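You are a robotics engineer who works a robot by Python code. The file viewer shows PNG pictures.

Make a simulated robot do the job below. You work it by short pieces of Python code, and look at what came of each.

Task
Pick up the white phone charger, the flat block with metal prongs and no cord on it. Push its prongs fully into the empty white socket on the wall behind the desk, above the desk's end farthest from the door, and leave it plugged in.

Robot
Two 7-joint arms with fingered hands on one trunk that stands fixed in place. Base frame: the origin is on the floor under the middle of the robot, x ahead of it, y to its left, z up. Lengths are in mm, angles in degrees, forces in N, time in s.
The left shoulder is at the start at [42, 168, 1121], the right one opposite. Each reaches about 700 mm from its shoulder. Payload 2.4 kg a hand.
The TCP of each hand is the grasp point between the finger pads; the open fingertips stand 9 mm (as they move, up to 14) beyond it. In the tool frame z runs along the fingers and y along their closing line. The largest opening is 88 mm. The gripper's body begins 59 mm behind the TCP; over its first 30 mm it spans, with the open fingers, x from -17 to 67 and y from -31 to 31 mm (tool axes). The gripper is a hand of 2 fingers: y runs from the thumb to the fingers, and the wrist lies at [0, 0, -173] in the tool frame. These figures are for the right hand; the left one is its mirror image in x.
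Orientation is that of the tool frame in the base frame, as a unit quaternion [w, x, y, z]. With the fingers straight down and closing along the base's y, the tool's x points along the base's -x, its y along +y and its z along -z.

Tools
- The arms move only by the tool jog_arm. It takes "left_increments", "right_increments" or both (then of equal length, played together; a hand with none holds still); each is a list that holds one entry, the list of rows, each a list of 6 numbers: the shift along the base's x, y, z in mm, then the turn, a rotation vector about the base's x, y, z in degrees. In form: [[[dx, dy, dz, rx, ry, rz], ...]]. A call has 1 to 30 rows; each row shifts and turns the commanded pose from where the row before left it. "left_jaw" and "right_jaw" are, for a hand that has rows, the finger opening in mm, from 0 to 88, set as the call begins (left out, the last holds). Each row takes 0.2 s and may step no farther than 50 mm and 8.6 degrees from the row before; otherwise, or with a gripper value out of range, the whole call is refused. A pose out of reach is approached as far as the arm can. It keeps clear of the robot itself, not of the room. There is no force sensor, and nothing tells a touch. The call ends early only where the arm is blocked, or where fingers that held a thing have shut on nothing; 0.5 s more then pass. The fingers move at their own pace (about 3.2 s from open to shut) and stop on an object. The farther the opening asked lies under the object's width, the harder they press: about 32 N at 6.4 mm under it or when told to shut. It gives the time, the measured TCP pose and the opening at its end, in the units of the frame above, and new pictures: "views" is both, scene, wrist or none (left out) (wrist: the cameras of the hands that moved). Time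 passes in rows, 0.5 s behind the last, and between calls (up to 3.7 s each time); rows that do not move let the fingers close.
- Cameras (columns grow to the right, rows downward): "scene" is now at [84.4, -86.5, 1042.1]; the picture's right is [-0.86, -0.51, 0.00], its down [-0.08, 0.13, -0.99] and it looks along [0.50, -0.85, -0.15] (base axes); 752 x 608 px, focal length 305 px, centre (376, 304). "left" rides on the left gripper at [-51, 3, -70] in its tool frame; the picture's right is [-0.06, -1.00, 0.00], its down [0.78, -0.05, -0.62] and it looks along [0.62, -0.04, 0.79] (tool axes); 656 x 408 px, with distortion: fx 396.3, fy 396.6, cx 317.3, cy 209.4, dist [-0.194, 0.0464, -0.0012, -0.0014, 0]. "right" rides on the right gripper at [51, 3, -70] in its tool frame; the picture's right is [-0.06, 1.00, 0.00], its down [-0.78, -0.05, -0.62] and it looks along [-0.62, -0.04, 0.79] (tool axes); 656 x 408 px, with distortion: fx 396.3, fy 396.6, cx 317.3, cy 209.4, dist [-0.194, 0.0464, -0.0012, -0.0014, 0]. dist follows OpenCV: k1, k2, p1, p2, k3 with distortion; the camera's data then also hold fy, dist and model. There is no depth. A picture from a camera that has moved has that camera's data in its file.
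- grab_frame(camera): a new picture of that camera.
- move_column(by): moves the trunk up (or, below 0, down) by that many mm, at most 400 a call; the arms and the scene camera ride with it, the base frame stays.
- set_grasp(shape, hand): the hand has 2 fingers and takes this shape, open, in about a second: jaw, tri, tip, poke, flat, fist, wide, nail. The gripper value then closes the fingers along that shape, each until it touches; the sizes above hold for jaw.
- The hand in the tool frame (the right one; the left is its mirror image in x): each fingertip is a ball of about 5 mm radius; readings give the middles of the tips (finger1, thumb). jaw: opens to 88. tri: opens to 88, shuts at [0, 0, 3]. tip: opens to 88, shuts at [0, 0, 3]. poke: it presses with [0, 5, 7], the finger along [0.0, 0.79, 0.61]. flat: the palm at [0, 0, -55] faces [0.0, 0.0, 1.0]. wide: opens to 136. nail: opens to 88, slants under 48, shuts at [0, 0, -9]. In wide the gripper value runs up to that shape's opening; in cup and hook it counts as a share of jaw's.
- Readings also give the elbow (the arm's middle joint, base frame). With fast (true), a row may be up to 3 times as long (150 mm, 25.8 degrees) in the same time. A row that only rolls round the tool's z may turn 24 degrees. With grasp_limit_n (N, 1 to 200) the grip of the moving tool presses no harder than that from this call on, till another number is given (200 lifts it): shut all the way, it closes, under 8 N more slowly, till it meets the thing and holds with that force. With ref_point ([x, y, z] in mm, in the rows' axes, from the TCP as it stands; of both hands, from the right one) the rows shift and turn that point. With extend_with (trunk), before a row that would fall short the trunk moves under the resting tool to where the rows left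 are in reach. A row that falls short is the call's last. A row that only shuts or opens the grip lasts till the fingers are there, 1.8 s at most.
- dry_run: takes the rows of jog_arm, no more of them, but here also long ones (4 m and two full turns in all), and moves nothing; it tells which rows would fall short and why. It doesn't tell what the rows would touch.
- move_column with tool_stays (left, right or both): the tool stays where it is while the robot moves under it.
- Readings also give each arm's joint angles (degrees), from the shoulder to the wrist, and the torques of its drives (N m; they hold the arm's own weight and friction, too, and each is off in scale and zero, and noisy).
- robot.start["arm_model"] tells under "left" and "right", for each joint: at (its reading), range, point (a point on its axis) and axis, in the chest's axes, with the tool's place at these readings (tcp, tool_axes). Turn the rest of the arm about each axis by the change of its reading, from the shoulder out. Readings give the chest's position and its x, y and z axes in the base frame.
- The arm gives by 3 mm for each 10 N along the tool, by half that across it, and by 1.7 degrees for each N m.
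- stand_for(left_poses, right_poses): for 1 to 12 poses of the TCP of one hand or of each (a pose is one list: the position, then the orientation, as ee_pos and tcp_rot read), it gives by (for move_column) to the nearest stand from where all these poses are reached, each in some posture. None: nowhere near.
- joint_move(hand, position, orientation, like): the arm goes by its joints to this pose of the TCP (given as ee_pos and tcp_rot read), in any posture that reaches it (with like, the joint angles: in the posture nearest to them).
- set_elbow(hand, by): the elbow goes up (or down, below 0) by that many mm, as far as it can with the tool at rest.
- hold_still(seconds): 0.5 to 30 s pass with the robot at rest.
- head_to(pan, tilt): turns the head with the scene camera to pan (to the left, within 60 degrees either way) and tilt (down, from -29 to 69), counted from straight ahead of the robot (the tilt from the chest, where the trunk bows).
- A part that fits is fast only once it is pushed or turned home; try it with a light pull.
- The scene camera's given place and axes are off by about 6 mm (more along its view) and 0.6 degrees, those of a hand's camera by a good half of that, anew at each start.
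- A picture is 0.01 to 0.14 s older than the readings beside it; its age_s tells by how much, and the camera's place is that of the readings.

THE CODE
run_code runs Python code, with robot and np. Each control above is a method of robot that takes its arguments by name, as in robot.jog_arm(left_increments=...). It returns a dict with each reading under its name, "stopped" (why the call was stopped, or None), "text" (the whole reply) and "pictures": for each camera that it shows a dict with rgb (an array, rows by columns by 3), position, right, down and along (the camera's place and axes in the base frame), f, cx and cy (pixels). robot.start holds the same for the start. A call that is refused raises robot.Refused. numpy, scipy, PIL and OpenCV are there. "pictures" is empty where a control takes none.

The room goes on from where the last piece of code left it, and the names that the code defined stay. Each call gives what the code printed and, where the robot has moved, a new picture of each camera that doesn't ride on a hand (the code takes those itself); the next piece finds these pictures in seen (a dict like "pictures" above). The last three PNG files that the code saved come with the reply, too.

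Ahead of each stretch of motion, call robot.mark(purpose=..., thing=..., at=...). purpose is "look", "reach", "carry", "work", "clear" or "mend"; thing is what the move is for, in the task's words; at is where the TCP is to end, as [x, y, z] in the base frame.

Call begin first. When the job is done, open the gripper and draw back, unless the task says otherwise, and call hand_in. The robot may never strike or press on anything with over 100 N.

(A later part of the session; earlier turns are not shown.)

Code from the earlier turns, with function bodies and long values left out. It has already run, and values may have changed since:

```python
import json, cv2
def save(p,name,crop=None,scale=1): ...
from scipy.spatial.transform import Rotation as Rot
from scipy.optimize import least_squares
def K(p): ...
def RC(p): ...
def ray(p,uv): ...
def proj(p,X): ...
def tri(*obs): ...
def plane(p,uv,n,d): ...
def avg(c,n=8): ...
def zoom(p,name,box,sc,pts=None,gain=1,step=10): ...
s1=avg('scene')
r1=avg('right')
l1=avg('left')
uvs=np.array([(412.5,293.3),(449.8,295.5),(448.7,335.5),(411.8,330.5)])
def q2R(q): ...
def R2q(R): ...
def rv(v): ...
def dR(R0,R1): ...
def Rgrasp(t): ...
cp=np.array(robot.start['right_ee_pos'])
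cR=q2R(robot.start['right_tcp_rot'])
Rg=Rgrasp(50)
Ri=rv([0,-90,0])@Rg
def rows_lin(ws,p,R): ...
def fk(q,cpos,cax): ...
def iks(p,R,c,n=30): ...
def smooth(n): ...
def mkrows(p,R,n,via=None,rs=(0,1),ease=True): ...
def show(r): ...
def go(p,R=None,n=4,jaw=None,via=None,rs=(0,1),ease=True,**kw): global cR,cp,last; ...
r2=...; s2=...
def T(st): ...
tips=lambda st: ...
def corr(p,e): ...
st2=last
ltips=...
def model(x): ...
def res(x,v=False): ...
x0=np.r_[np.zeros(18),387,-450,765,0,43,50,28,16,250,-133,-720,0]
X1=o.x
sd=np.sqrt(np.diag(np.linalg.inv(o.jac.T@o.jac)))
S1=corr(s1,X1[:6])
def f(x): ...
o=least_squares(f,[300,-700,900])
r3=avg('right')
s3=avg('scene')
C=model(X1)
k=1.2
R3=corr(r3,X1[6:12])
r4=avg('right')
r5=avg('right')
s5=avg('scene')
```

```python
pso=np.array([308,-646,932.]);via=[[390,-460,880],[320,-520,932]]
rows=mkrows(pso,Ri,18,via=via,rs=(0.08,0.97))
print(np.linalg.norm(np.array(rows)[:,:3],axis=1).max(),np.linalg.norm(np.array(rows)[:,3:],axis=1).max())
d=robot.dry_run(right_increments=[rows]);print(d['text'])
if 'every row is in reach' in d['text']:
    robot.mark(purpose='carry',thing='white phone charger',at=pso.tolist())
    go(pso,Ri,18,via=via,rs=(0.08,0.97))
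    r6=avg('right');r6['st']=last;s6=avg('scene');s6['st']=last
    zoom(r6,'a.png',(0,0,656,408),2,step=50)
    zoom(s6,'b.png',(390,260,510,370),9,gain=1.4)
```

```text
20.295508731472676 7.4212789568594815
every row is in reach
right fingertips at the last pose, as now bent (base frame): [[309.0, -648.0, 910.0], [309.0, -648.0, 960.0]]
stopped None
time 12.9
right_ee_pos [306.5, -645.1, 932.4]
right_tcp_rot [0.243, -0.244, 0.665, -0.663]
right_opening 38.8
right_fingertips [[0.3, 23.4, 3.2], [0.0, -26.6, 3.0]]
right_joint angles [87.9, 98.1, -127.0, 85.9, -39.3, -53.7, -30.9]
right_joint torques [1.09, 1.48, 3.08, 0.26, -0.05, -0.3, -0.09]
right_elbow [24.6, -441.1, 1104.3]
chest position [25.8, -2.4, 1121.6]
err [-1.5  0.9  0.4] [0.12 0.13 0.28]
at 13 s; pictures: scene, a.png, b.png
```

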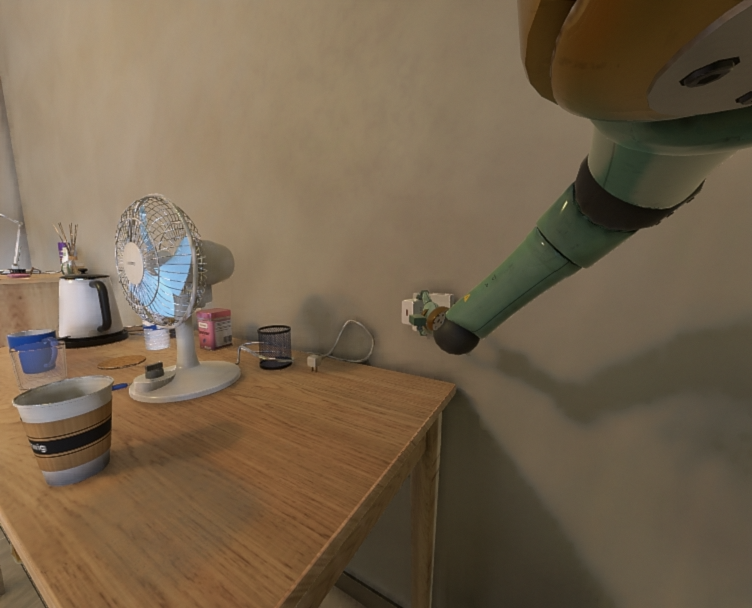

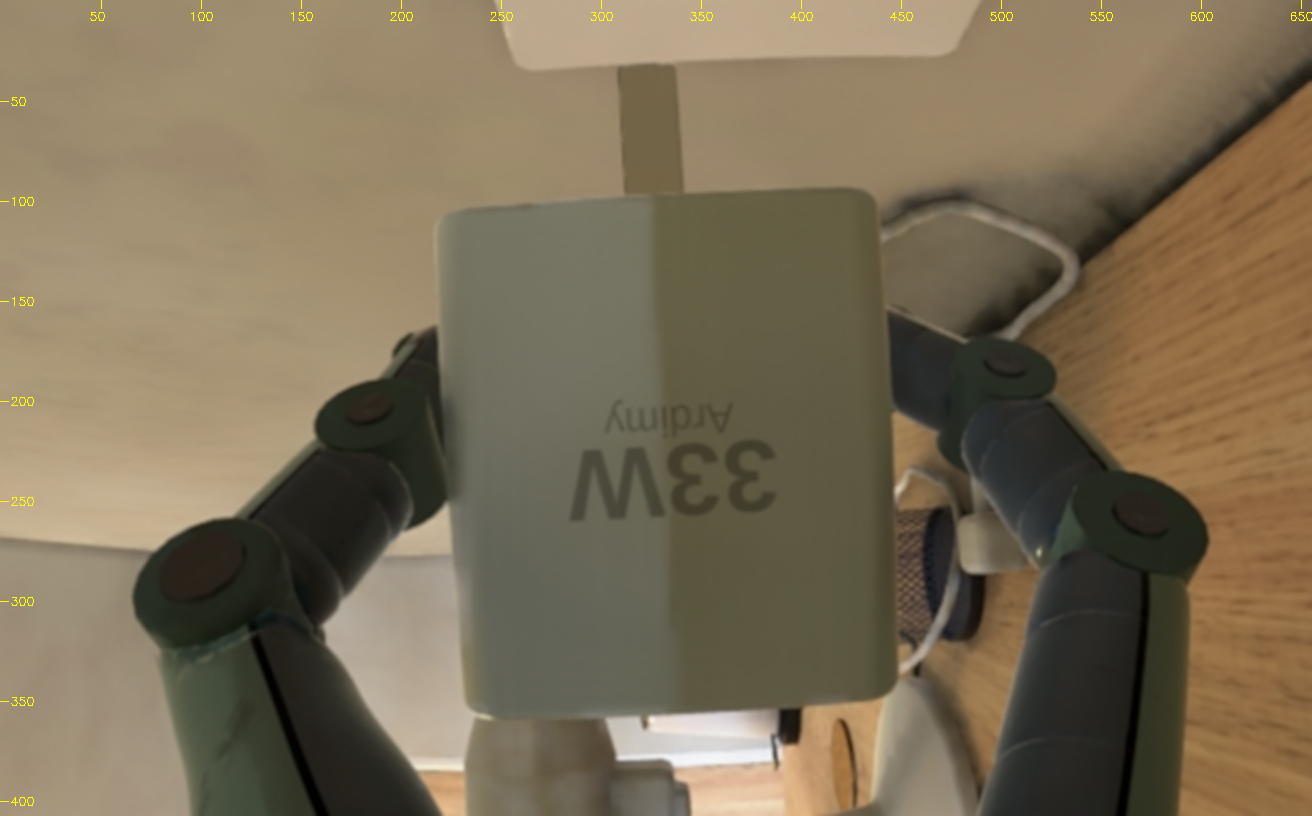

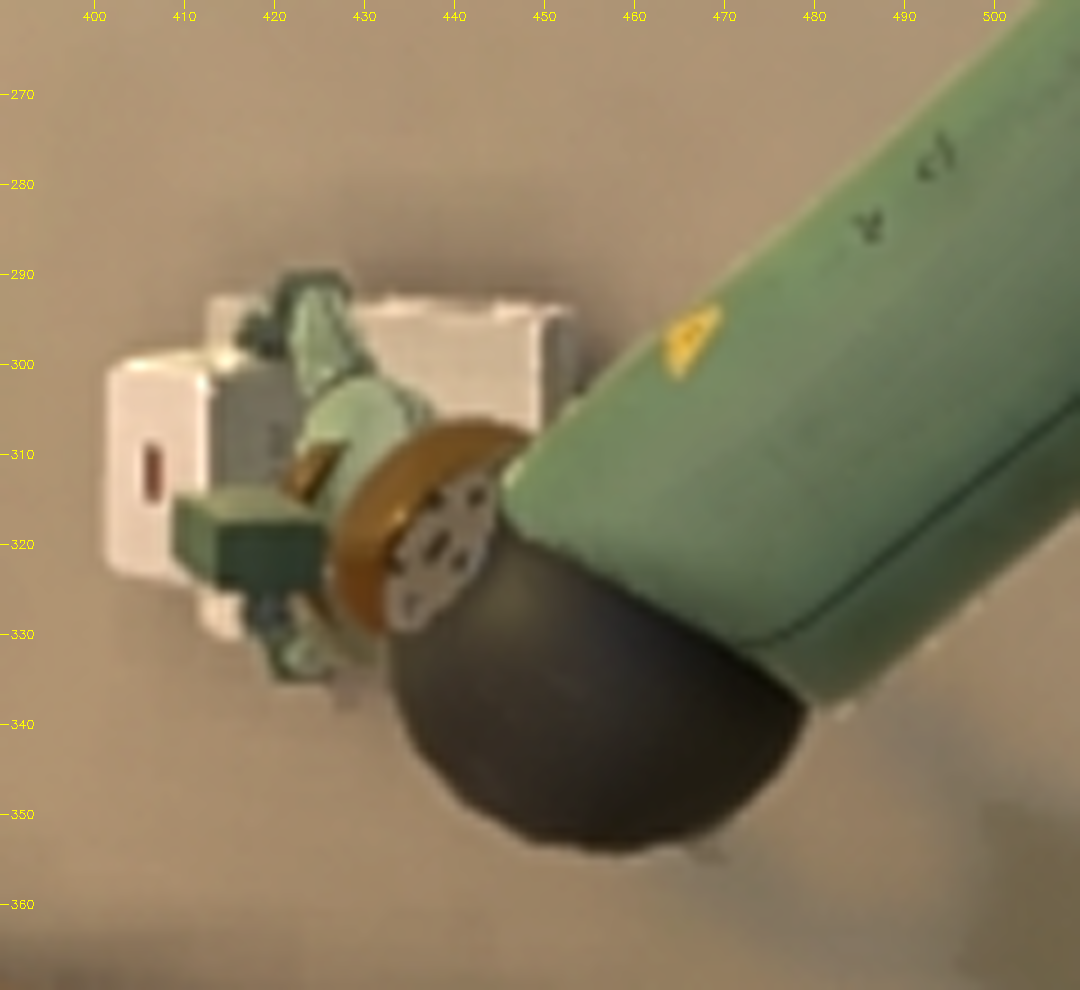

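```python
from scipy.ndimage import map_coordinates, gaussian_filter
from scipy.spatial import ConvexHull
KK=K(r2);DD=np.array(r2['dist'])
def und(uv): return cv2.undistortPointsIter(np.array(uv,float).reshape(-1,1,2),KK,DD,None,None,(3,50,1e-9))[:,0]
def dis(xy): return cv2.projectPoints(np.c_[xy,np.ones(len(xy))],np.zeros(3),np.zeros(3),KK,DD)[0][:,0]
# charger frame: as it lay on the desk (prongs along -y, logo +z), origin at body centre
def body(W,L,H,r,c):
    out=[];an=np.linspace(0,np.pi/2,7)
    for a in(-1,1):
      for b in(-1,1):
        for h in(-1,1):
          for ph in np.linspace(0,np.pi/2,4):
            rr=r-c+c*np.cos(ph);y=L/2-c+c*np.sin(ph)
            out.append(np.c_[a*(W/2-r+rr*np.cos(an)),np.full(7,b*y),h*(H/2-r+rr*np.sin(an))])
    return np.vstack(out)
def blade(L,pl=16,w=6.3,s=6.35,t=1.5): return np.array([[a*w/2,y,s+h*t/2] for a in(-1,1) for h in(-1,1) for y in(-L/2,-L/2-pl)])
def pn(X,ps): c=X@rv(ps[3:]).T+ps[:3];return c[:,:2]/c[:,2:]
def sdist(P2,xy): e=ConvexHull(P2).equations;return (xy@e[:,:2].T+e[:,2]).max(1)*396
def edges(img,P2,rng,keep,step=4,thr=1.5):
    h=P2[ConvexHull(P2).vertices];h=np.vstack([h,h[:1]]);s=np.r_[0,np.cumsum(np.linalg.norm(np.diff(h,axis=0),axis=1))]
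    f=lambda u:np.c_[np.interp(u,s,h[:,0]),np.interp(u,s,h[:,1])]
    u=np.arange(0.003,s[-1]-.003,step/396);a=dis(f(u));t=dis(f(u+.002))-dis(f(u-.002));t/=np.linalg.norm(t,axis=1)[:,None];n=np.c_[t[:,1],-t[:,0]]
    im=gaussian_filter(img.astype(float),(.6,.6,0));d=np.arange(-rng,rng+.01,.25);out=[]
    for A,N,Tt,xy in zip(a,n,t,f(u)):
        if not keep(A,xy):continue
        pr=0
        for k in(-1,0,1):
            q=A+k*Tt+d[:,None]*N;pr=pr+np.array([map_coordinates(im[...,c],[q[:,1],q[:,0]],order=1) for c in range(3)])/3
        g=gaussian_filter(np.linalg.norm(np.gradient(pr,axis=1),axis=0)*4,2);i=g.argmax()
        if 1<i<len(d)-2 and g[i]>thr:
            out.append(A+N*(d[i]+.125*(g[i-1]-g[i+1])/(g[i-1]-2*g[i]+g[i+1])))
    return np.array(out)
def getE(p,ps,dm,rng):
    B=pn(body(*dm[:5]),ps);Bl=pn(blade(dm[1],dm[5],dm[6]),ps)
    eb=edges(p['rgb'],B,rng,lambda A,xy:sdist(Bl,xy[None])[0]>5)
    el=edges(p['rgb'],Bl,rng,lambda A,xy:sdist(B,xy[None])[0]>6,step=3)
    return und(eb),und(el)
def pose_from_world(p,c,Rw):
    R=RC(p);return np.r_[R.T@(c-p['position']),np.degrees(Rot.from_matrix(R.T@Rw).as_rotvec())]
# logo features through ECC homographies to r4
def undimg(p):
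    g=cv2.undistort(p['rgb'],KK,DD).astype(np.float32).mean(2);return g/cv2.morphologyEx(g,cv2.MORPH_CLOSE,np.ones((15,15)))
def topx(xy): return xy*[KK[0,0],KK[1,1]]+KK[:2,2]
def toxy(px): return (px-KK[:2,2])/[KK[0,0],KK[1,1]]
L4=np.array([[283,235],[391,221],[367,176],[303,190]],float)
G4=undimg(r4);tx,ty=275,168;TM=G4[ty:242,tx:398].copy()
grid=np.array([[x,y] for x in(290,335,385) for y in(200,232)]+[[305,182],[365,182]],float)
def logo(p,guess):
    A=cv2.estimateAffine2D(topx(und(L4))-[tx,ty],topx(und(guess)),method=cv2.LMEDS)[0]
    G=undimg(p)
    cc,A=cv2.findTransformECC(TM,G,A.astype(np.float32),cv2.MOTION_AFFINE,(3,100,1e-6),None,7)
    cc,Hm=cv2.findTransformECC(TM,G,np.vstack([A,[0,0,1]]).astype(np.float32),cv2.MOTION_HOMOGRAPHY,(3,100,1e-7),None,1)
    return toxy(cv2.perspectiveTransform((grid-[tx,ty])[None],Hm.astype(float))[0]),cc
ims=[r2,r3,r4,r5,r6]
gs=[[[302,193],[355,186],[343.5,164],[311.5,171]],[[290.5,227.5],[377.5,217],[359,180],[306.5,191]],L4,[[280,244],[389,230],[365,183],[300,197]],[[284,260],[388,248],[366,201],[301,215]]]
LG=[]
for p,g in zip(ims,gs):
    a,cc=logo(p,np.array(g,float));LG.append(a);print(cc)
dm=np.array([45.5,52,29.5,4,1.5,16.3,6.3])
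cw=np.array([390.06,-454.38,772.5])
PS=[pose_from_world(corr(p,X1[6:12]),cw,np.eye(3)) for p in ims[:3]]
def onface(xy,ps,z):
    R=rv(ps[3:]);o=-R.T@ps[:3];d=np.c_[xy,np.ones(len(xy))]@R;return o+d*((z-o[2])/d[:,2:])
LP=onface(LG[0],PS[0],dm[2]/2)
tipuv=[(323.2,87.2),(326.8,60),(327.7,35.5),(324.5,38),(323,32)]
PS=PS+[PS[2],PS[2]]
for i in range(1,5):
    p0=PS[i].copy()
    f=lambda ps:np.r_[(pn(LP,ps)-LG[i]).ravel()*396,(pn(np.array([[0,-dm[1]/2-dm[5],7.1]]),ps)-und([tipuv[i]])).ravel()*396,.3*dR(rv(p0[3:]),rv(ps[3:]))*[.05,1,1]]
    PS[i]=least_squares(f,p0).x
R0=[RC(corr(p,X1[6:12])).T for p in ims[:3]]
cpos=[np.array([387,-434.7,847.3]),np.array([389,-456.5,792.6]),np.array([389.9,-460.6,776])]
for rng in(6,3):
    E=[getE(p,ps,dm,rng) for p,ps in zip(ims,PS)]
    def f(x):
        d=x[:7];ps=x[7:37].reshape(5,6);lp=np.c_[x[37:].reshape(8,2),np.full(8,d[2]/2)];B=body(*d[:5]);Bl=blade(d[1],d[5],d[6]);o=[]
        for i in range(5):
            o+=[sdist(pn(B,ps[i]),E[i][0])/.5,sdist(pn(Bl,ps[i]),E[i][1])/.4,(pn(lp,ps[i])-LG[i]).ravel()*396/.15]
        cs=[-rv(q[3:]).T@q[:3] for q in ps[:3]]
        for i in range(3):o.append(dR(R0[i].T,rv(ps[i,3:]).T)/[.25,.25,2])
        for i in(0,1):o.append((cs[i]-cs[2]-cpos[i]+cpos[2])/.7)
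        o.append([(d[5]-16)/.3,(d[2]/d[1]-.565)/.015])
        return np.concatenate(o)
    o=least_squares(f,np.r_[dm,np.ravel(PS),LP[:,:2].ravel()],loss='soft_l1',max_nfev=30,x_scale='jac')
    dm=o.x[:7];PS=list(o.x[7:37].reshape(5,6));LP=np.c_[o.x[37:].reshape(8,2),np.full(8,dm[2]/2)];print(dm,np.sqrt(np.mean(o.fun**2)),o.fun[-17:])
for ps in PS:print(ps[:3],dR(rv(ps[3:]).T,rv(PS[2][3:]).T))
zoom(r6,'a.png',(190,0,500,380),3,pts=dis(np.vstack(E[4]+(LG[4],))),step=50)
zoom(r6,'b.png',(235,0,505,60),5.5)
```

```text
0.9573064109048981
0.9886675093362215
0.9999998197154896
0.9973778706794749
0.9952700915039224
[46.1  51.92 29.38  5.23  1.67 16.19  6.32] 0.9680241146970048 [ 0.48 -0.76  0.09 -0.07 -0.73  0.13 -0.34 -0.72  0.14  1.15 -0.11  0.09  0.65 -0.08 -0.03  0.62  0.06]
[46.1  51.95 29.36  5.22  1.7  16.17  6.32] 0.8454440249928691 [ 0.44 -0.75  0.09 -0.11 -0.7   0.13 -0.42 -0.71  0.14  1.15 -0.1   0.12  0.66 -0.1  -0.02  0.58  0.  ]
[  4.62  -8.81 163.  ] [0.02 0.11 0.45]
[  4.27   1.51 104.92] [ 0.03 -0.05  0.  ]
[ 4.13  2.08 87.86] [0. 0. 0.]
[ 3.62  3.31 86.78] [-0.6  -0.05  0.32]
[ 3.74  3.51 90.52] [-13.17  -0.51   0.72]
at 13 s; pictures: a.png, b.png
```

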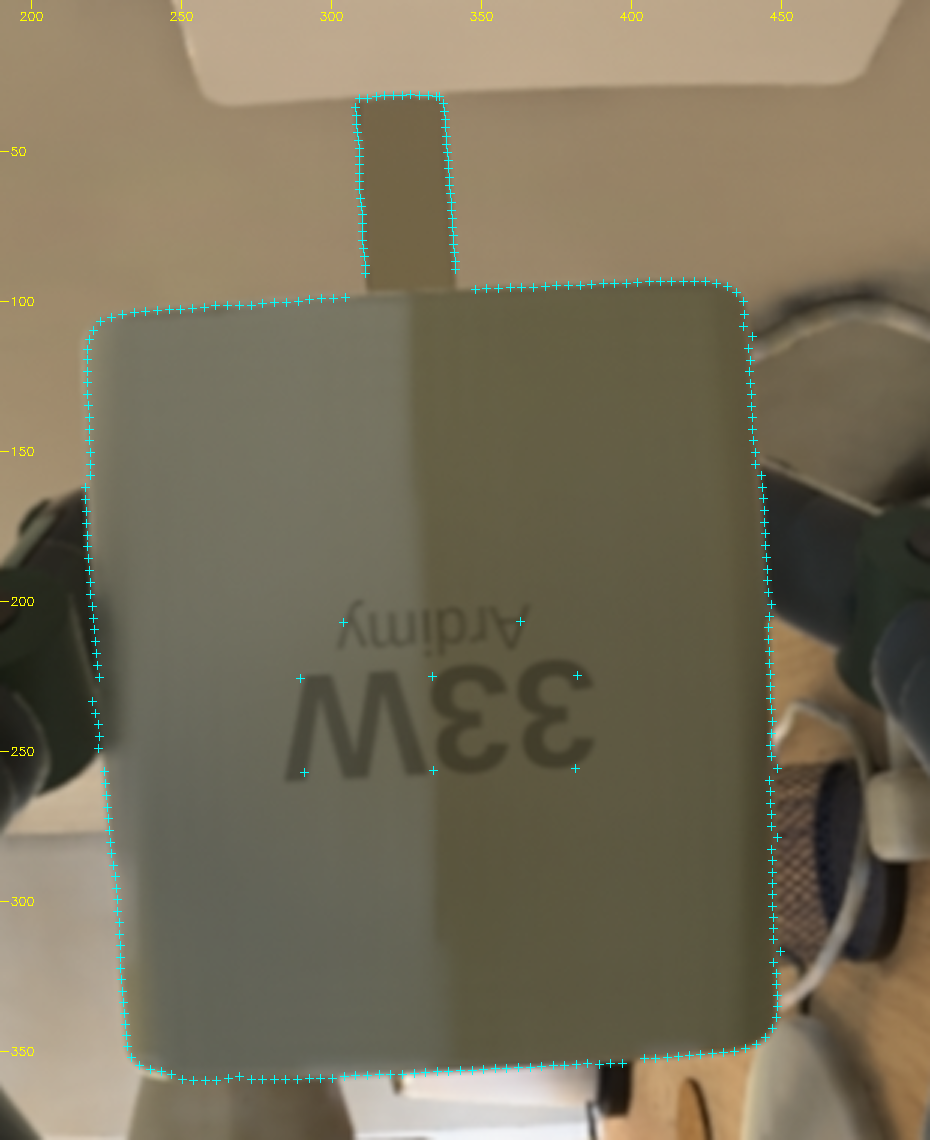

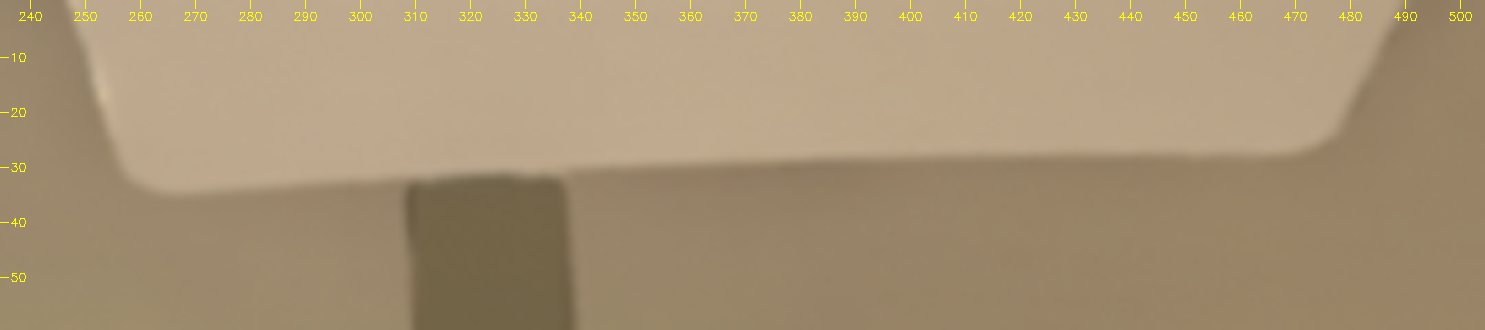

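```python
er=X1[6:12].copy()
def chw(p,ps):
    q=corr(p,er);R=RC(q);return q['position']+R@ps[:3],R@rv(ps[3:])
Rc_goal=rv([0,-90,0])
def report(p,ps):
    c,R=chw(p,ps);tip=c+R@[0,-dm[1]/2-dm[5],0]
    print('centre',c,'tip mid',tip,'face',c+R@[0,-dm[1]/2,0],'rot to goal',dR(R,Rc_goal),'cam',corr(p,er)['position'])
    return c,R,tip
c6,Rc6,tip6=report(r6,PS[4])
print('pinch in charger frame',[(t-c6)@Rc6 for t in tips(last)])
c5,Rc5=chw(r5,PS[3]);print([(t-c5)@Rc5 for t in tips(r5['st'])],dR(np.eye(3),Rc5))
R6=corr(r6,er)
for y in(-708,-712,-716,-720):
    print(y,[plane(R6,uv,[0,1,0],y).round(1) for uv in[(247.5,3),(255,25),(280,33.8),(450,27.5),(481,16),(487.5,2)]])
# wall direction from desk back edge
for uv in [(655,38),(600,88),(545,132)]:print(plane(R6,uv,[0,0,1],758))
```

```text
centre [ 311.5  -637.68  931.35] tip mid [ 301.93 -678.73  931.55] face [ 305.6  -662.98  931.48] rot to goal [ 0.28  0.06 13.12] cam [ 222.01 -623.12  931.99]
pinch in charger frame [array([-22.41, -10.36,   0.89]), array([ 27.59, -10.32,   0.66])]
[array([-22.77,  -9.83,   1.89]), array([27.23, -9.42,  1.9 ])] [-0.58  0.11  0.1 ]
-708 [array([ 319.6, -708. ,  953.6]), array([ 330.5, -708. ,  953.3]), array([ 336.4, -708. ,  945.8]), array([ 336.5, -708. ,  887.3]), array([ 330. , -708. ,  878.2]), array([ 322.8, -708. ,  878.3])]
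-712 [array([ 324.2, -712. ,  954.6]), array([ 335.7, -712. ,  954.3]), array([ 341.8, -712. ,  946.5]), array([ 341.8, -712. ,  885.2]), array([ 335.1, -712. ,  875.6]), array([ 327.6, -712. ,  875.8])]
-716 [array([ 328.8, -716. ,  955.7]), array([ 340.8, -716. ,  955.3]), array([ 347.2, -716. ,  947.1]), array([ 347.2, -716. ,  883.1]), array([ 340.2, -716. ,  873.1]), array([ 332.4, -716. ,  873.3])]
-720 [array([ 333.4, -720. ,  956.7]), array([ 345.9, -720. ,  956.3]), array([ 352.6, -720. ,  947.8]), array([ 352.6, -720. ,  881. ]), array([ 345.3, -720. ,  870.5]), array([ 337.1, -720. ,  870.8])]
[ 376.64 -735.93  758.  ]
[ 427.05 -733.35  758.  ]
[ 501.37 -733.44  758.  ]
at 13 s; pictures: none, as the robot has not moved
```

```python
def fitpose(p,ps0,v=True):
    ps=ps0.copy()
    for rng in(8,3):
        g=dis(pn(onface(und(L4),PS[2],dm[2]/2),ps));lg,cc=logo(p,g)
        if rng==8:
            ps=least_squares(lambda q:np.r_[(pn(LP,q)-lg).ravel()*396/.15,(rv(q[3:])@[0,-10,0]+q[:3]-rv(ps0[3:])@[0,-10,0]-ps0[:3])/1.5,(q[3:]-ps0[3:])/[10,2,2]],ps).x
        e=getE(p,ps,dm,rng);B=body(*dm[:5]);Bl=blade(dm[1],dm[5],dm[6])
        f=lambda q:np.r_[sdist(pn(B,q),e[0])/.5,sdist(pn(Bl,q),e[1])/.4,(pn(LP,q)-lg).ravel()*396/.15]
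        o=least_squares(f,ps,loss='soft_l1');o=least_squares(f,o.x,loss='cauchy');ps=o.x
    if v:print('pose',ps[:3],dR(rv(ps[3:]).T,rv(PS[2][3:]).T),'cc',cc,'med',np.median(abs(o.fun)))
    return ps,e
D=rv([0.2,0,13.2])
tiprel=D@(tip6-(cp+T(last)[0])/2)
tgt=np.array([310,-709,929])-tiprel;print(tgt)
robot.mark(purpose='carry',thing='white phone charger',at=tgt.tolist())
go(tgt,D@cR,6)
r7=avg('right');r7['st']=last;s7=avg('scene')
zoom(r7,'a.png',(0,0,656,408),2,step=50)
zoom(r7,'b.png',(270,0,470,110),6)
ps7,e7=fitpose(r7,PS[4]);c7,Rc7,tip7=report(r7,ps7)
```

```text
[ 307.6  -675.48  929.76]
stopped None
time 14.6
right_ee_pos [307.3, -674.9, 929.1]
right_tcp_rot [0.316, -0.317, 0.634, -0.63]
right_opening 38.8
right_fingertips [[0.3, 23.4, 3.2], [0.0, -26.6, 3.0]]
right_joint angles [79.6, 94.4, -126.7, 68.5, -64.8, -46.4, 1.0]
right_joint torques [1.52, 3.83, 2.66, -0.81, -0.01, -0.3, 0.01]
right_elbow [37.6, -440.9, 1105.8]
chest position [24.9, -3.0, 1123.4]
err [-0.3   0.58 -0.66] [0.06 0.19 0.  ]
pose [ 3.72  3.55 90.55] [-12.91  -0.6    0.72] cc 0.9931962075180318 med 0.5824798044049648
centre [ 311.09 -666.19  928.71] tip mid [ 311.07 -708.34  928.74] face [ 311.08 -692.16  928.73] rot to goal [0.03 0.19 0.02] cam [ 220.57 -671.9   929.29]
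at 15 s; pictures: scene, a.png, b.png
```

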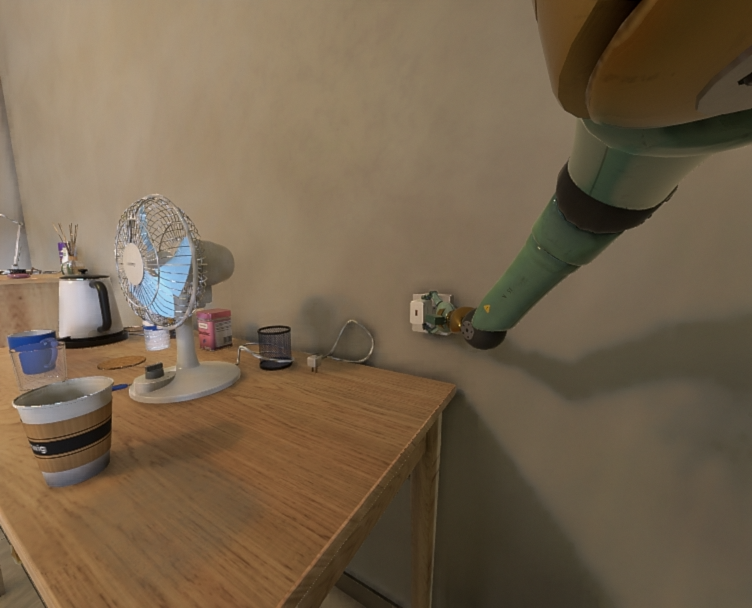

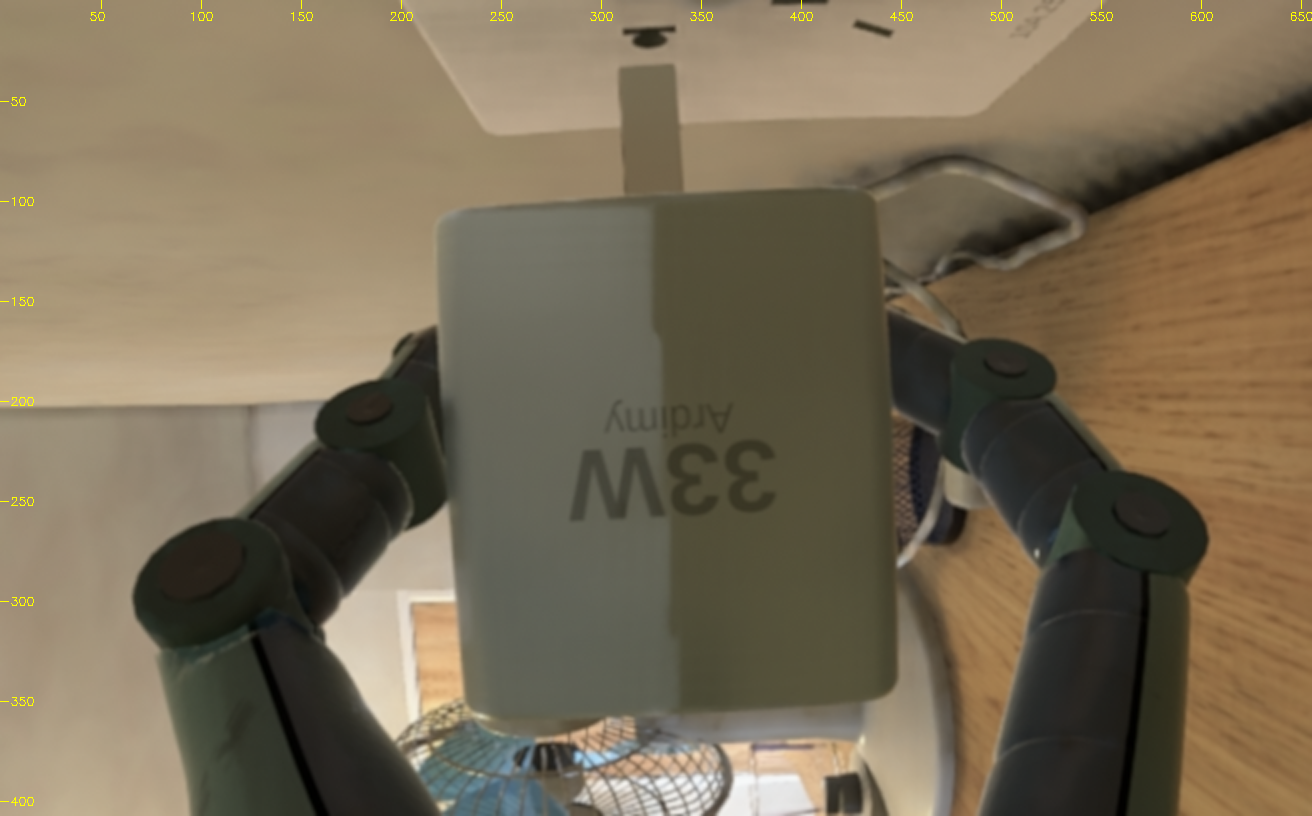

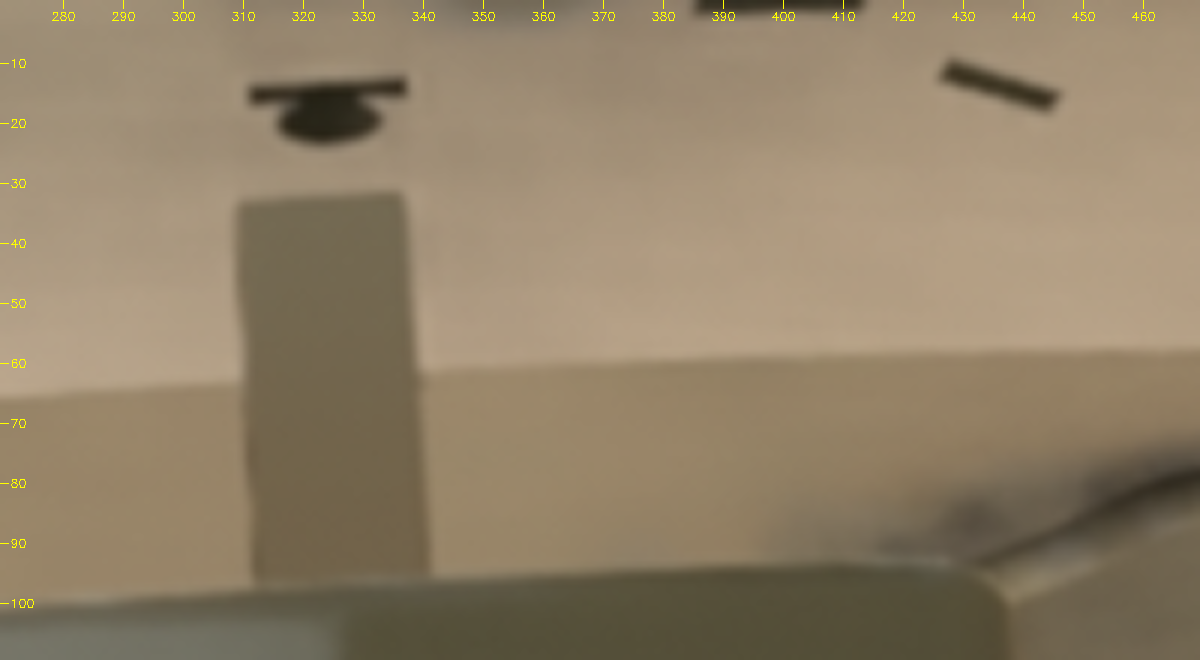

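```python
def plate(S=86,r=3):
    an=np.linspace(0,np.pi/2,6)
    return np.vstack([np.c_[a*(S/2-r+r*np.cos(an)),np.zeros(6),h*(S/2-r+r*np.sin(an))] for a in(-1,1) for h in(-1,1)])
def sockE(p,sp,ps,rng):
    B=pn(body(*dm[:5]),ps);Bl=pn(blade(dm[1],dm[5],dm[6]),ps)
    return und(edges(p['rgb'],pn(plate(),sp),rng,lambda A,xy:xy[1]>-.62 and A[1]>4 and sdist(Bl,xy[None])[0]>7 and sdist(B,xy[None])[0]>7,step=2,thr=1))
SP={};SE={}
for nm,p,ps in[(6,r6,PS[4]),(7,r7,ps7)]:
    q=corr(p,er);sp=pose_from_world(q,np.array([310,-720,913.6]),np.eye(3));s0_=sp.copy()
    for rng in(10,5,3):
        e=sockE(p,sp,ps,rng)
        o=least_squares(lambda x:np.r_[sdist(pn(plate(86,x[6]),x[:6]),e)/.4,dR(rv(s0_[3:]),rv(x[3:6]))/.4],np.r_[sp,3],loss='soft_l1');sp=o.x[:6]
    SP[nm]=sp;SE[nm]=e
    c,R=chw(p,sp);print(nm,c,dR(np.eye(3),R),o.x[6],np.median(abs(o.fun)))
R7=corr(r7,er);n=R[:,1]
for uv in[(311,15.4),(337.2,13.9),(324.1,14.6),(324.3,19.6),(386,1.8),(413,1),(436,13.7),(427,11.2),(445.5,16.3),(525,9)]:
    X=plane(R7,uv,n,n@c);print(uv,X,(X-c)@R,'rel tip',X-tip7)
zoom(r7,'a.png',(190,0,560,110),3.5,pts=dis(np.vstack([e[::3]])),step=20)
for uv in [(655,58),(600,82),(555,102),(460,143)]:print(plane(R7,uv,[0,0,1],758))
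for uv in [(426.6,306.8),(433.7,307.6),(430,315.3),(426.4,319.8),(433.2,320.5)]: print(plane(S1,uv,[0,1,0],-716.42)-[310.22,-716.42,917.66])
```

```text
6 [ 309.65 -719.98  913.55] [ 0.19  0.13 -0.07] 4.077239160736639 0.18552910150747004
7 [ 311.06 -719.09  913.3 ] [ 0.1  -0.15 -0.15] 3.8011915582740774 0.16350040803215424
(311, 15.4) [ 317.81 -719.14  931.31] [ 6.8   0.   17.99] rel tip [  6.73 -10.81   2.57]
(337.2, 13.9) [ 317.82 -719.13  924.63] [ 6.79  0.   11.31] rel tip [  6.75 -10.79  -4.11]
(324.1, 14.6) [ 317.81 -719.14  927.97] [ 6.79  0.   14.65] rel tip [  6.74 -10.8   -0.77]
(324.3, 19.6) [ 320.75 -719.14  927.96] [ 9.73  0.   14.64] rel tip [  9.68 -10.81  -0.78]
(386, 1.8) [ 312.28 -719.1   912.87] [ 1.22 -0.   -0.43] rel tip [  1.21 -10.76 -15.87]
(413, 1) [ 312.14 -719.08  906.24] [ 1.06  0.   -7.06] rel tip [  1.07 -10.75 -22.5 ]
(436, 13.7) [ 319.33 -719.09  898.64] [  8.23  -0.   -14.68] rel tip [  8.25 -10.75 -30.1 ]
(427, 11.2) [ 317.82 -719.09  901.42] [  6.73  -0.   -11.9 ] rel tip [  6.75 -10.75 -27.32]
(445.5, 16.3) [ 320.91 -719.09  895.61] [  9.81  -0.   -17.71] rel tip [  9.84 -10.75 -33.13]
(525, 9) [ 315.61 -719.04  875.23] [  4.45   0.   -38.08] rel tip [  4.53 -10.7  -53.5 ]
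[ 394.85 -735.64  758.  ]
[ 440.54 -735.73  758.  ]
[ 494.44 -735.52  758.  ]
[ 719.6  -736.01  758.  ]
[ 8.7   0.   14.83]
[-7.71  0.   14.58]
[ 0.07  0.   -3.33]
[  8.05   0.   -14.35]
[ -7.76   0.   -14.11]
at 15 s; pictures: a.png
```

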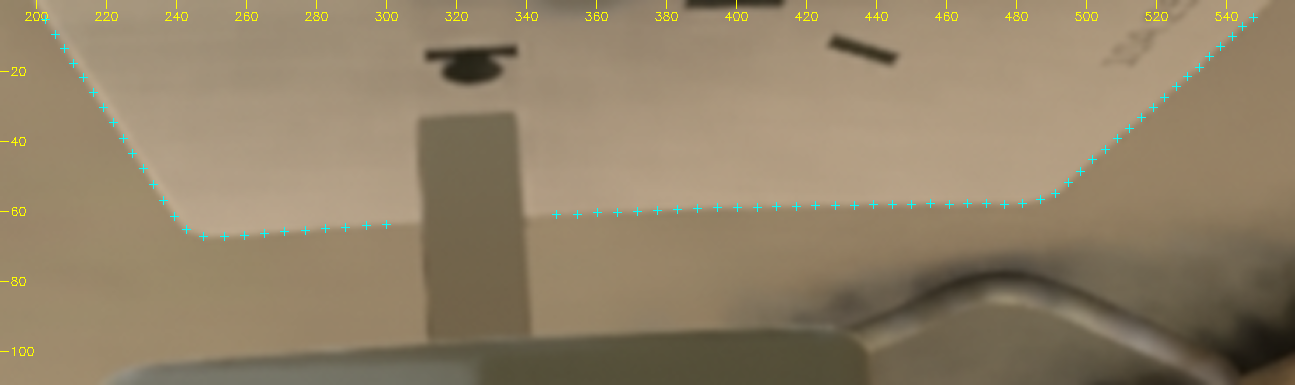

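```python
def look(ps0,sp0,name='a.png'):
    p=avg('right');p['st']=last
    zoom(p,'b.png',(0,0,656,408),2,step=50)
    ps,e=fitpose(p,ps0);c,Rc,tip=report(p,ps)
    q=corr(p,er);sp=pose_from_world(q,sp0,np.eye(3));s0_=sp.copy()
    for rng in(10,5,3):
        e=sockE(p,sp,ps,rng)
        o=least_squares(lambda x:np.r_[sdist(pn(plate(86,3.9),x),e)/.4,dR(rv(s0_[3:]),rv(x[3:6]))/.3],sp,loss='soft_l1');sp=o.x
    cs,Rs=chw(p,sp);print('socket',cs,dR(np.eye(3),Rs),np.median(abs(o.fun)))
    print('tip rel slots',(tip-cs)@Rs-[0,0,14.65],'pinch rel',(c+Rc@[0,-10,0]-cs)@Rs-[0,0,14.65],'rot needed',dR(Rc,Rs@Rc_goal))
    sl=np.array([[a*6.35,.2,14.65+h*3.35] for a in(-1,1) for h in(-1,1)])
    bl=np.array([[a*3.16,-dm[1]/2-dm[5],s] for a in(-1,1) for s in(7.1,-5.6)])
    print('slots px',dis(pn(sl,sp)).ravel(),'tips px',dis(pn(bl,ps)).ravel())
    zoom(p,name,(270,0,420,115),8)
    return p,ps,sp
robot.mark(purpose='carry',thing='white phone charger',at=(cp+[-.2,-8.6,-.75]).tolist())
go(cp+[-.2,-8.6,-.75],n=3)
r8,ps8,sp8=look(ps7,np.array([310.5,-719.5,913.4]))
```

```text
stopped None
time 15.4
right_ee_pos [305.1, -685.4, 929.8]
right_tcp_rot [0.315, -0.316, 0.635, -0.63]
right_opening 38.8
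right_fingertips [[0.3, 23.4, 3.2], [0.0, -26.6, 3.0]]
right_joint angles [78.7, 92.9, -127.3, 64.9, -65.8, -46.3, 4.6]
right_joint torques [1.37, 3.33, 2.15, -0.73, 0.01, -0.31, -0.05]
right_elbow [40.9, -438.9, 1104.6]
chest position [24.9, -3.1, 1123.3]
err [-2.3  -1.32  0.79] [ 0.13  0.23 -0.18]
pose [ 3.7   3.51 90.49] [-13.15  -0.66   0.74] cc 0.9927032274677488 med 0.6336037782785722
centre [ 311.42 -674.66  928.61] tip mid [ 311.26 -716.81  928.66] face [ 311.32 -700.64  928.64] rot to goal [0.07 0.23 0.22] cam [ 220.97 -680.4   929.19]
socket [ 312.45 -718.39  913.07] [ 0.13 -0.16  0.06] 0.18218938316024696
tip rel slots [-1.15  1.61  0.94] pinch rel [-0.99 33.76  0.83] rot needed [0.2  0.07 0.29]
slots px [341.63  27.98 311.4   29.64 340.08  49.11 313.57  50.57] tips px [337.15  30.76 336.05  51.78 307.97  32.5  310.53  53.29]
at 15 s; pictures: scene, b.png, a.png
```

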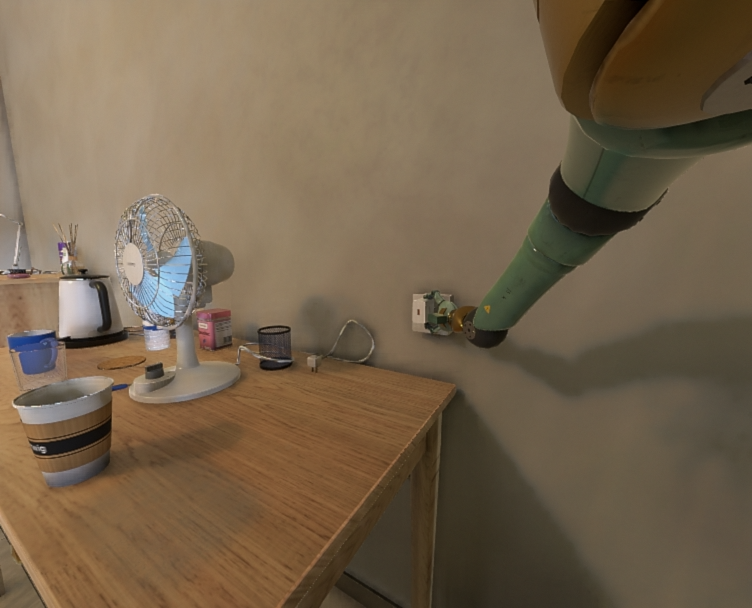

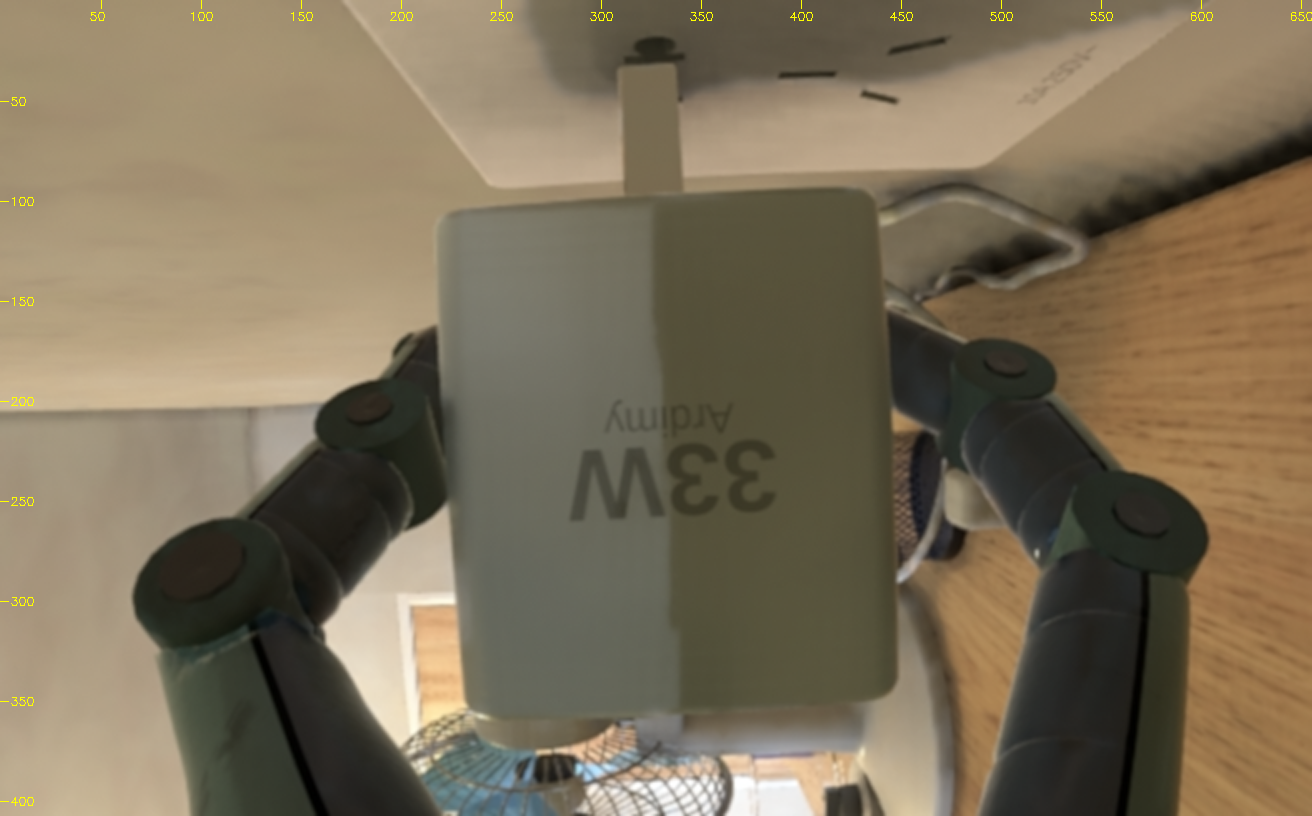

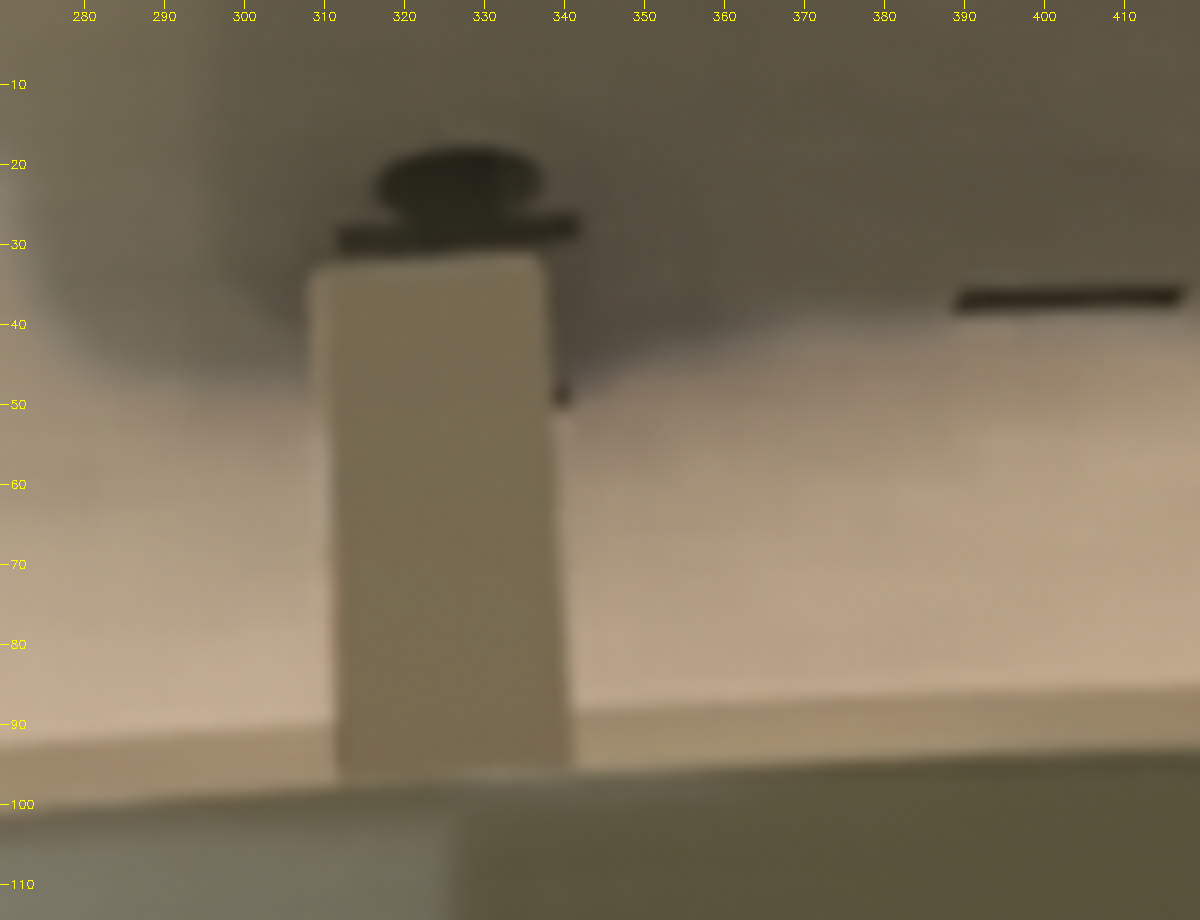

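```python
robot.mark(purpose='work',thing='white phone charger into the wall socket',at=(cp+[1.2,-18,-.85]).tolist())
go(cp+[1.2,-.6,-.85],n=2)
r9,ps9,sp9=look(ps8,np.array([312,-718.6,913.2]))
```

```text
stopped None
time 16.3
right_ee_pos [305.6, -686.2, 928.6]
right_tcp_rot [0.315, -0.316, 0.635, -0.63]
right_opening 38.8
right_fingertips [[0.3, 23.4, 3.2], [0.0, -26.6, 3.0]]
right_joint angles [78.6, 92.5, -127.5, 64.3, -65.7, -46.3, 5.0]
right_joint torques [1.66, 3.11, 2.37, -1.08, 0.02, -0.26, 0.02]
right_elbow [44.7, -438.4, 1102.7]
chest position [24.9, -3.0, 1123.4]
err [-3.   -1.52  0.44] [ 0.13  0.23 -0.18]
pose [ 3.71  3.52 90.5 ] [-13.12  -0.63   0.73] cc 0.9900644271743012 med 0.660297818804557
centre [ 311.63 -676.67  928.52] tip mid [ 311.48 -718.82  928.54] face [ 311.54 -702.64  928.53] rot to goal [0.03 0.28 0.19] cam [ 221.17 -682.4   928.99]
socket [ 311.3  -719.79  913.53] [ 0.17 -0.15  0.13] 0.19653479507051302
tip rel slots [0.23 1.01 0.36] pinch rel [ 0.41 33.16  0.24] rot needed [0.2  0.13 0.33]
slots px [339.35  28.09 308.64  29.82 338.15  49.57 311.26  51.09] tips px [337.21  30.85 336.12  51.88 308.03  32.59 310.61  53.39]
at 16 s; pictures: scene, b.png, a.png
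```

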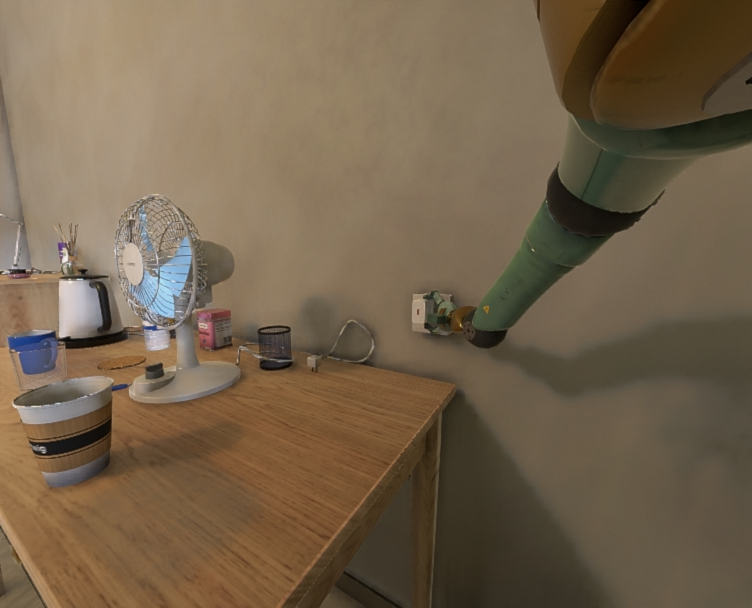

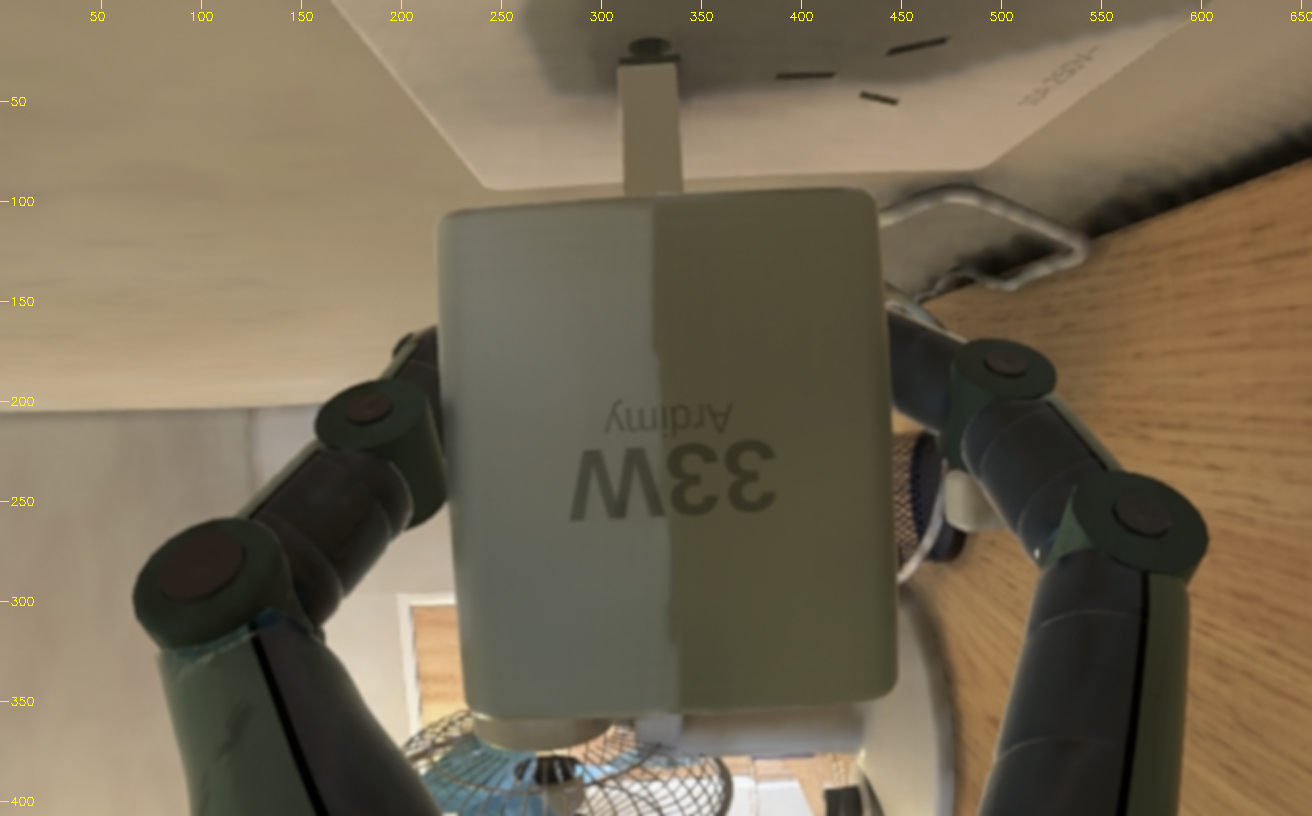

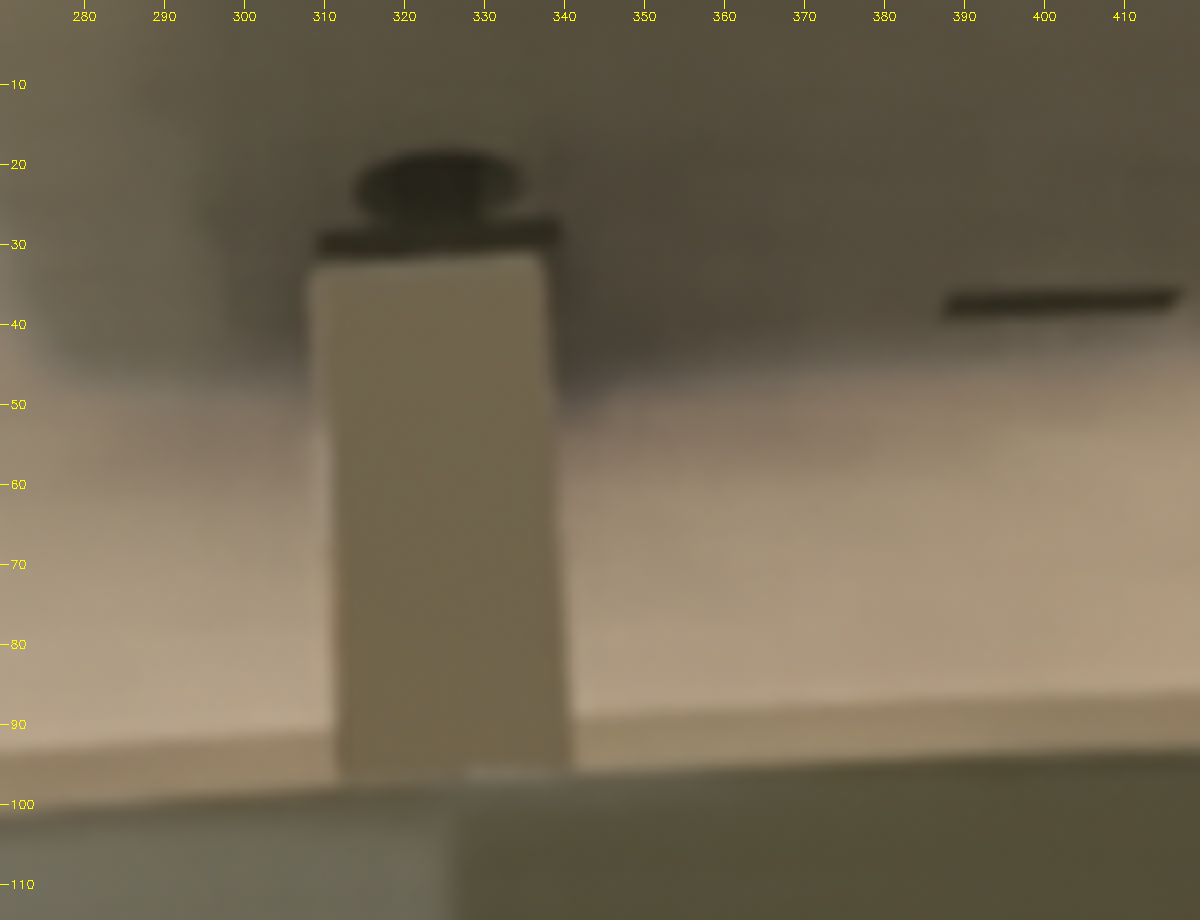

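```python
go(cp+[0,-3.2,-.4],n=3)
r10,ps10,sp10=look(ps9,np.array([311.3,-719.5,913.3]))
```

```text
stopped None
time 17.2
right_ee_pos [308.8, -688.8, 928.1]
right_tcp_rot [0.315, -0.316, 0.635, -0.63]
right_opening 38.8
right_fingertips [[0.3, 23.4, 3.2], [0.0, -26.6, 3.0]]
right_joint angles [78.2, 91.9, -127.7, 63.1, -65.8, -46.4, 6.1]
right_joint torques [1.87, 3.92, 2.44, -0.69, 0.08, -0.33, -0.08]
right_elbow [47.1, -440.0, 1105.3]
chest position [24.9, -3.1, 1123.4]
err [ 0.2  -0.92  0.34] [ 0.13  0.23 -0.18]
pose [ 3.75  3.47 90.54] [-14.08  -0.51   0.65] cc 0.9926267431236059 med 0.8020395492341899
centre [ 311.48 -679.89  927.28] tip mid [ 310.55 -722.03  927.27] face [ 310.91 -705.86  927.27] rot to goal [-0.02  0.14  1.27] cam [ 220.97 -685.4   927.79]
socket [ 311.01 -720.24  912.52] [-0.1  -0.01  0.21] 0.22933007057143365
tip rel slots [-0.47 -1.81  0.1 ] pinch rel [ 0.36 30.33  0.16] rot needed [-0.12  0.14  1.49]
slots px [339.3   40.03 308.46  41.94 338.22  60.36 311.24  62.01] tips px [337.59  29.95 336.52  50.39 308.19  31.69 310.84  51.91]
at 17 s; pictures: scene, b.png, a.png
```

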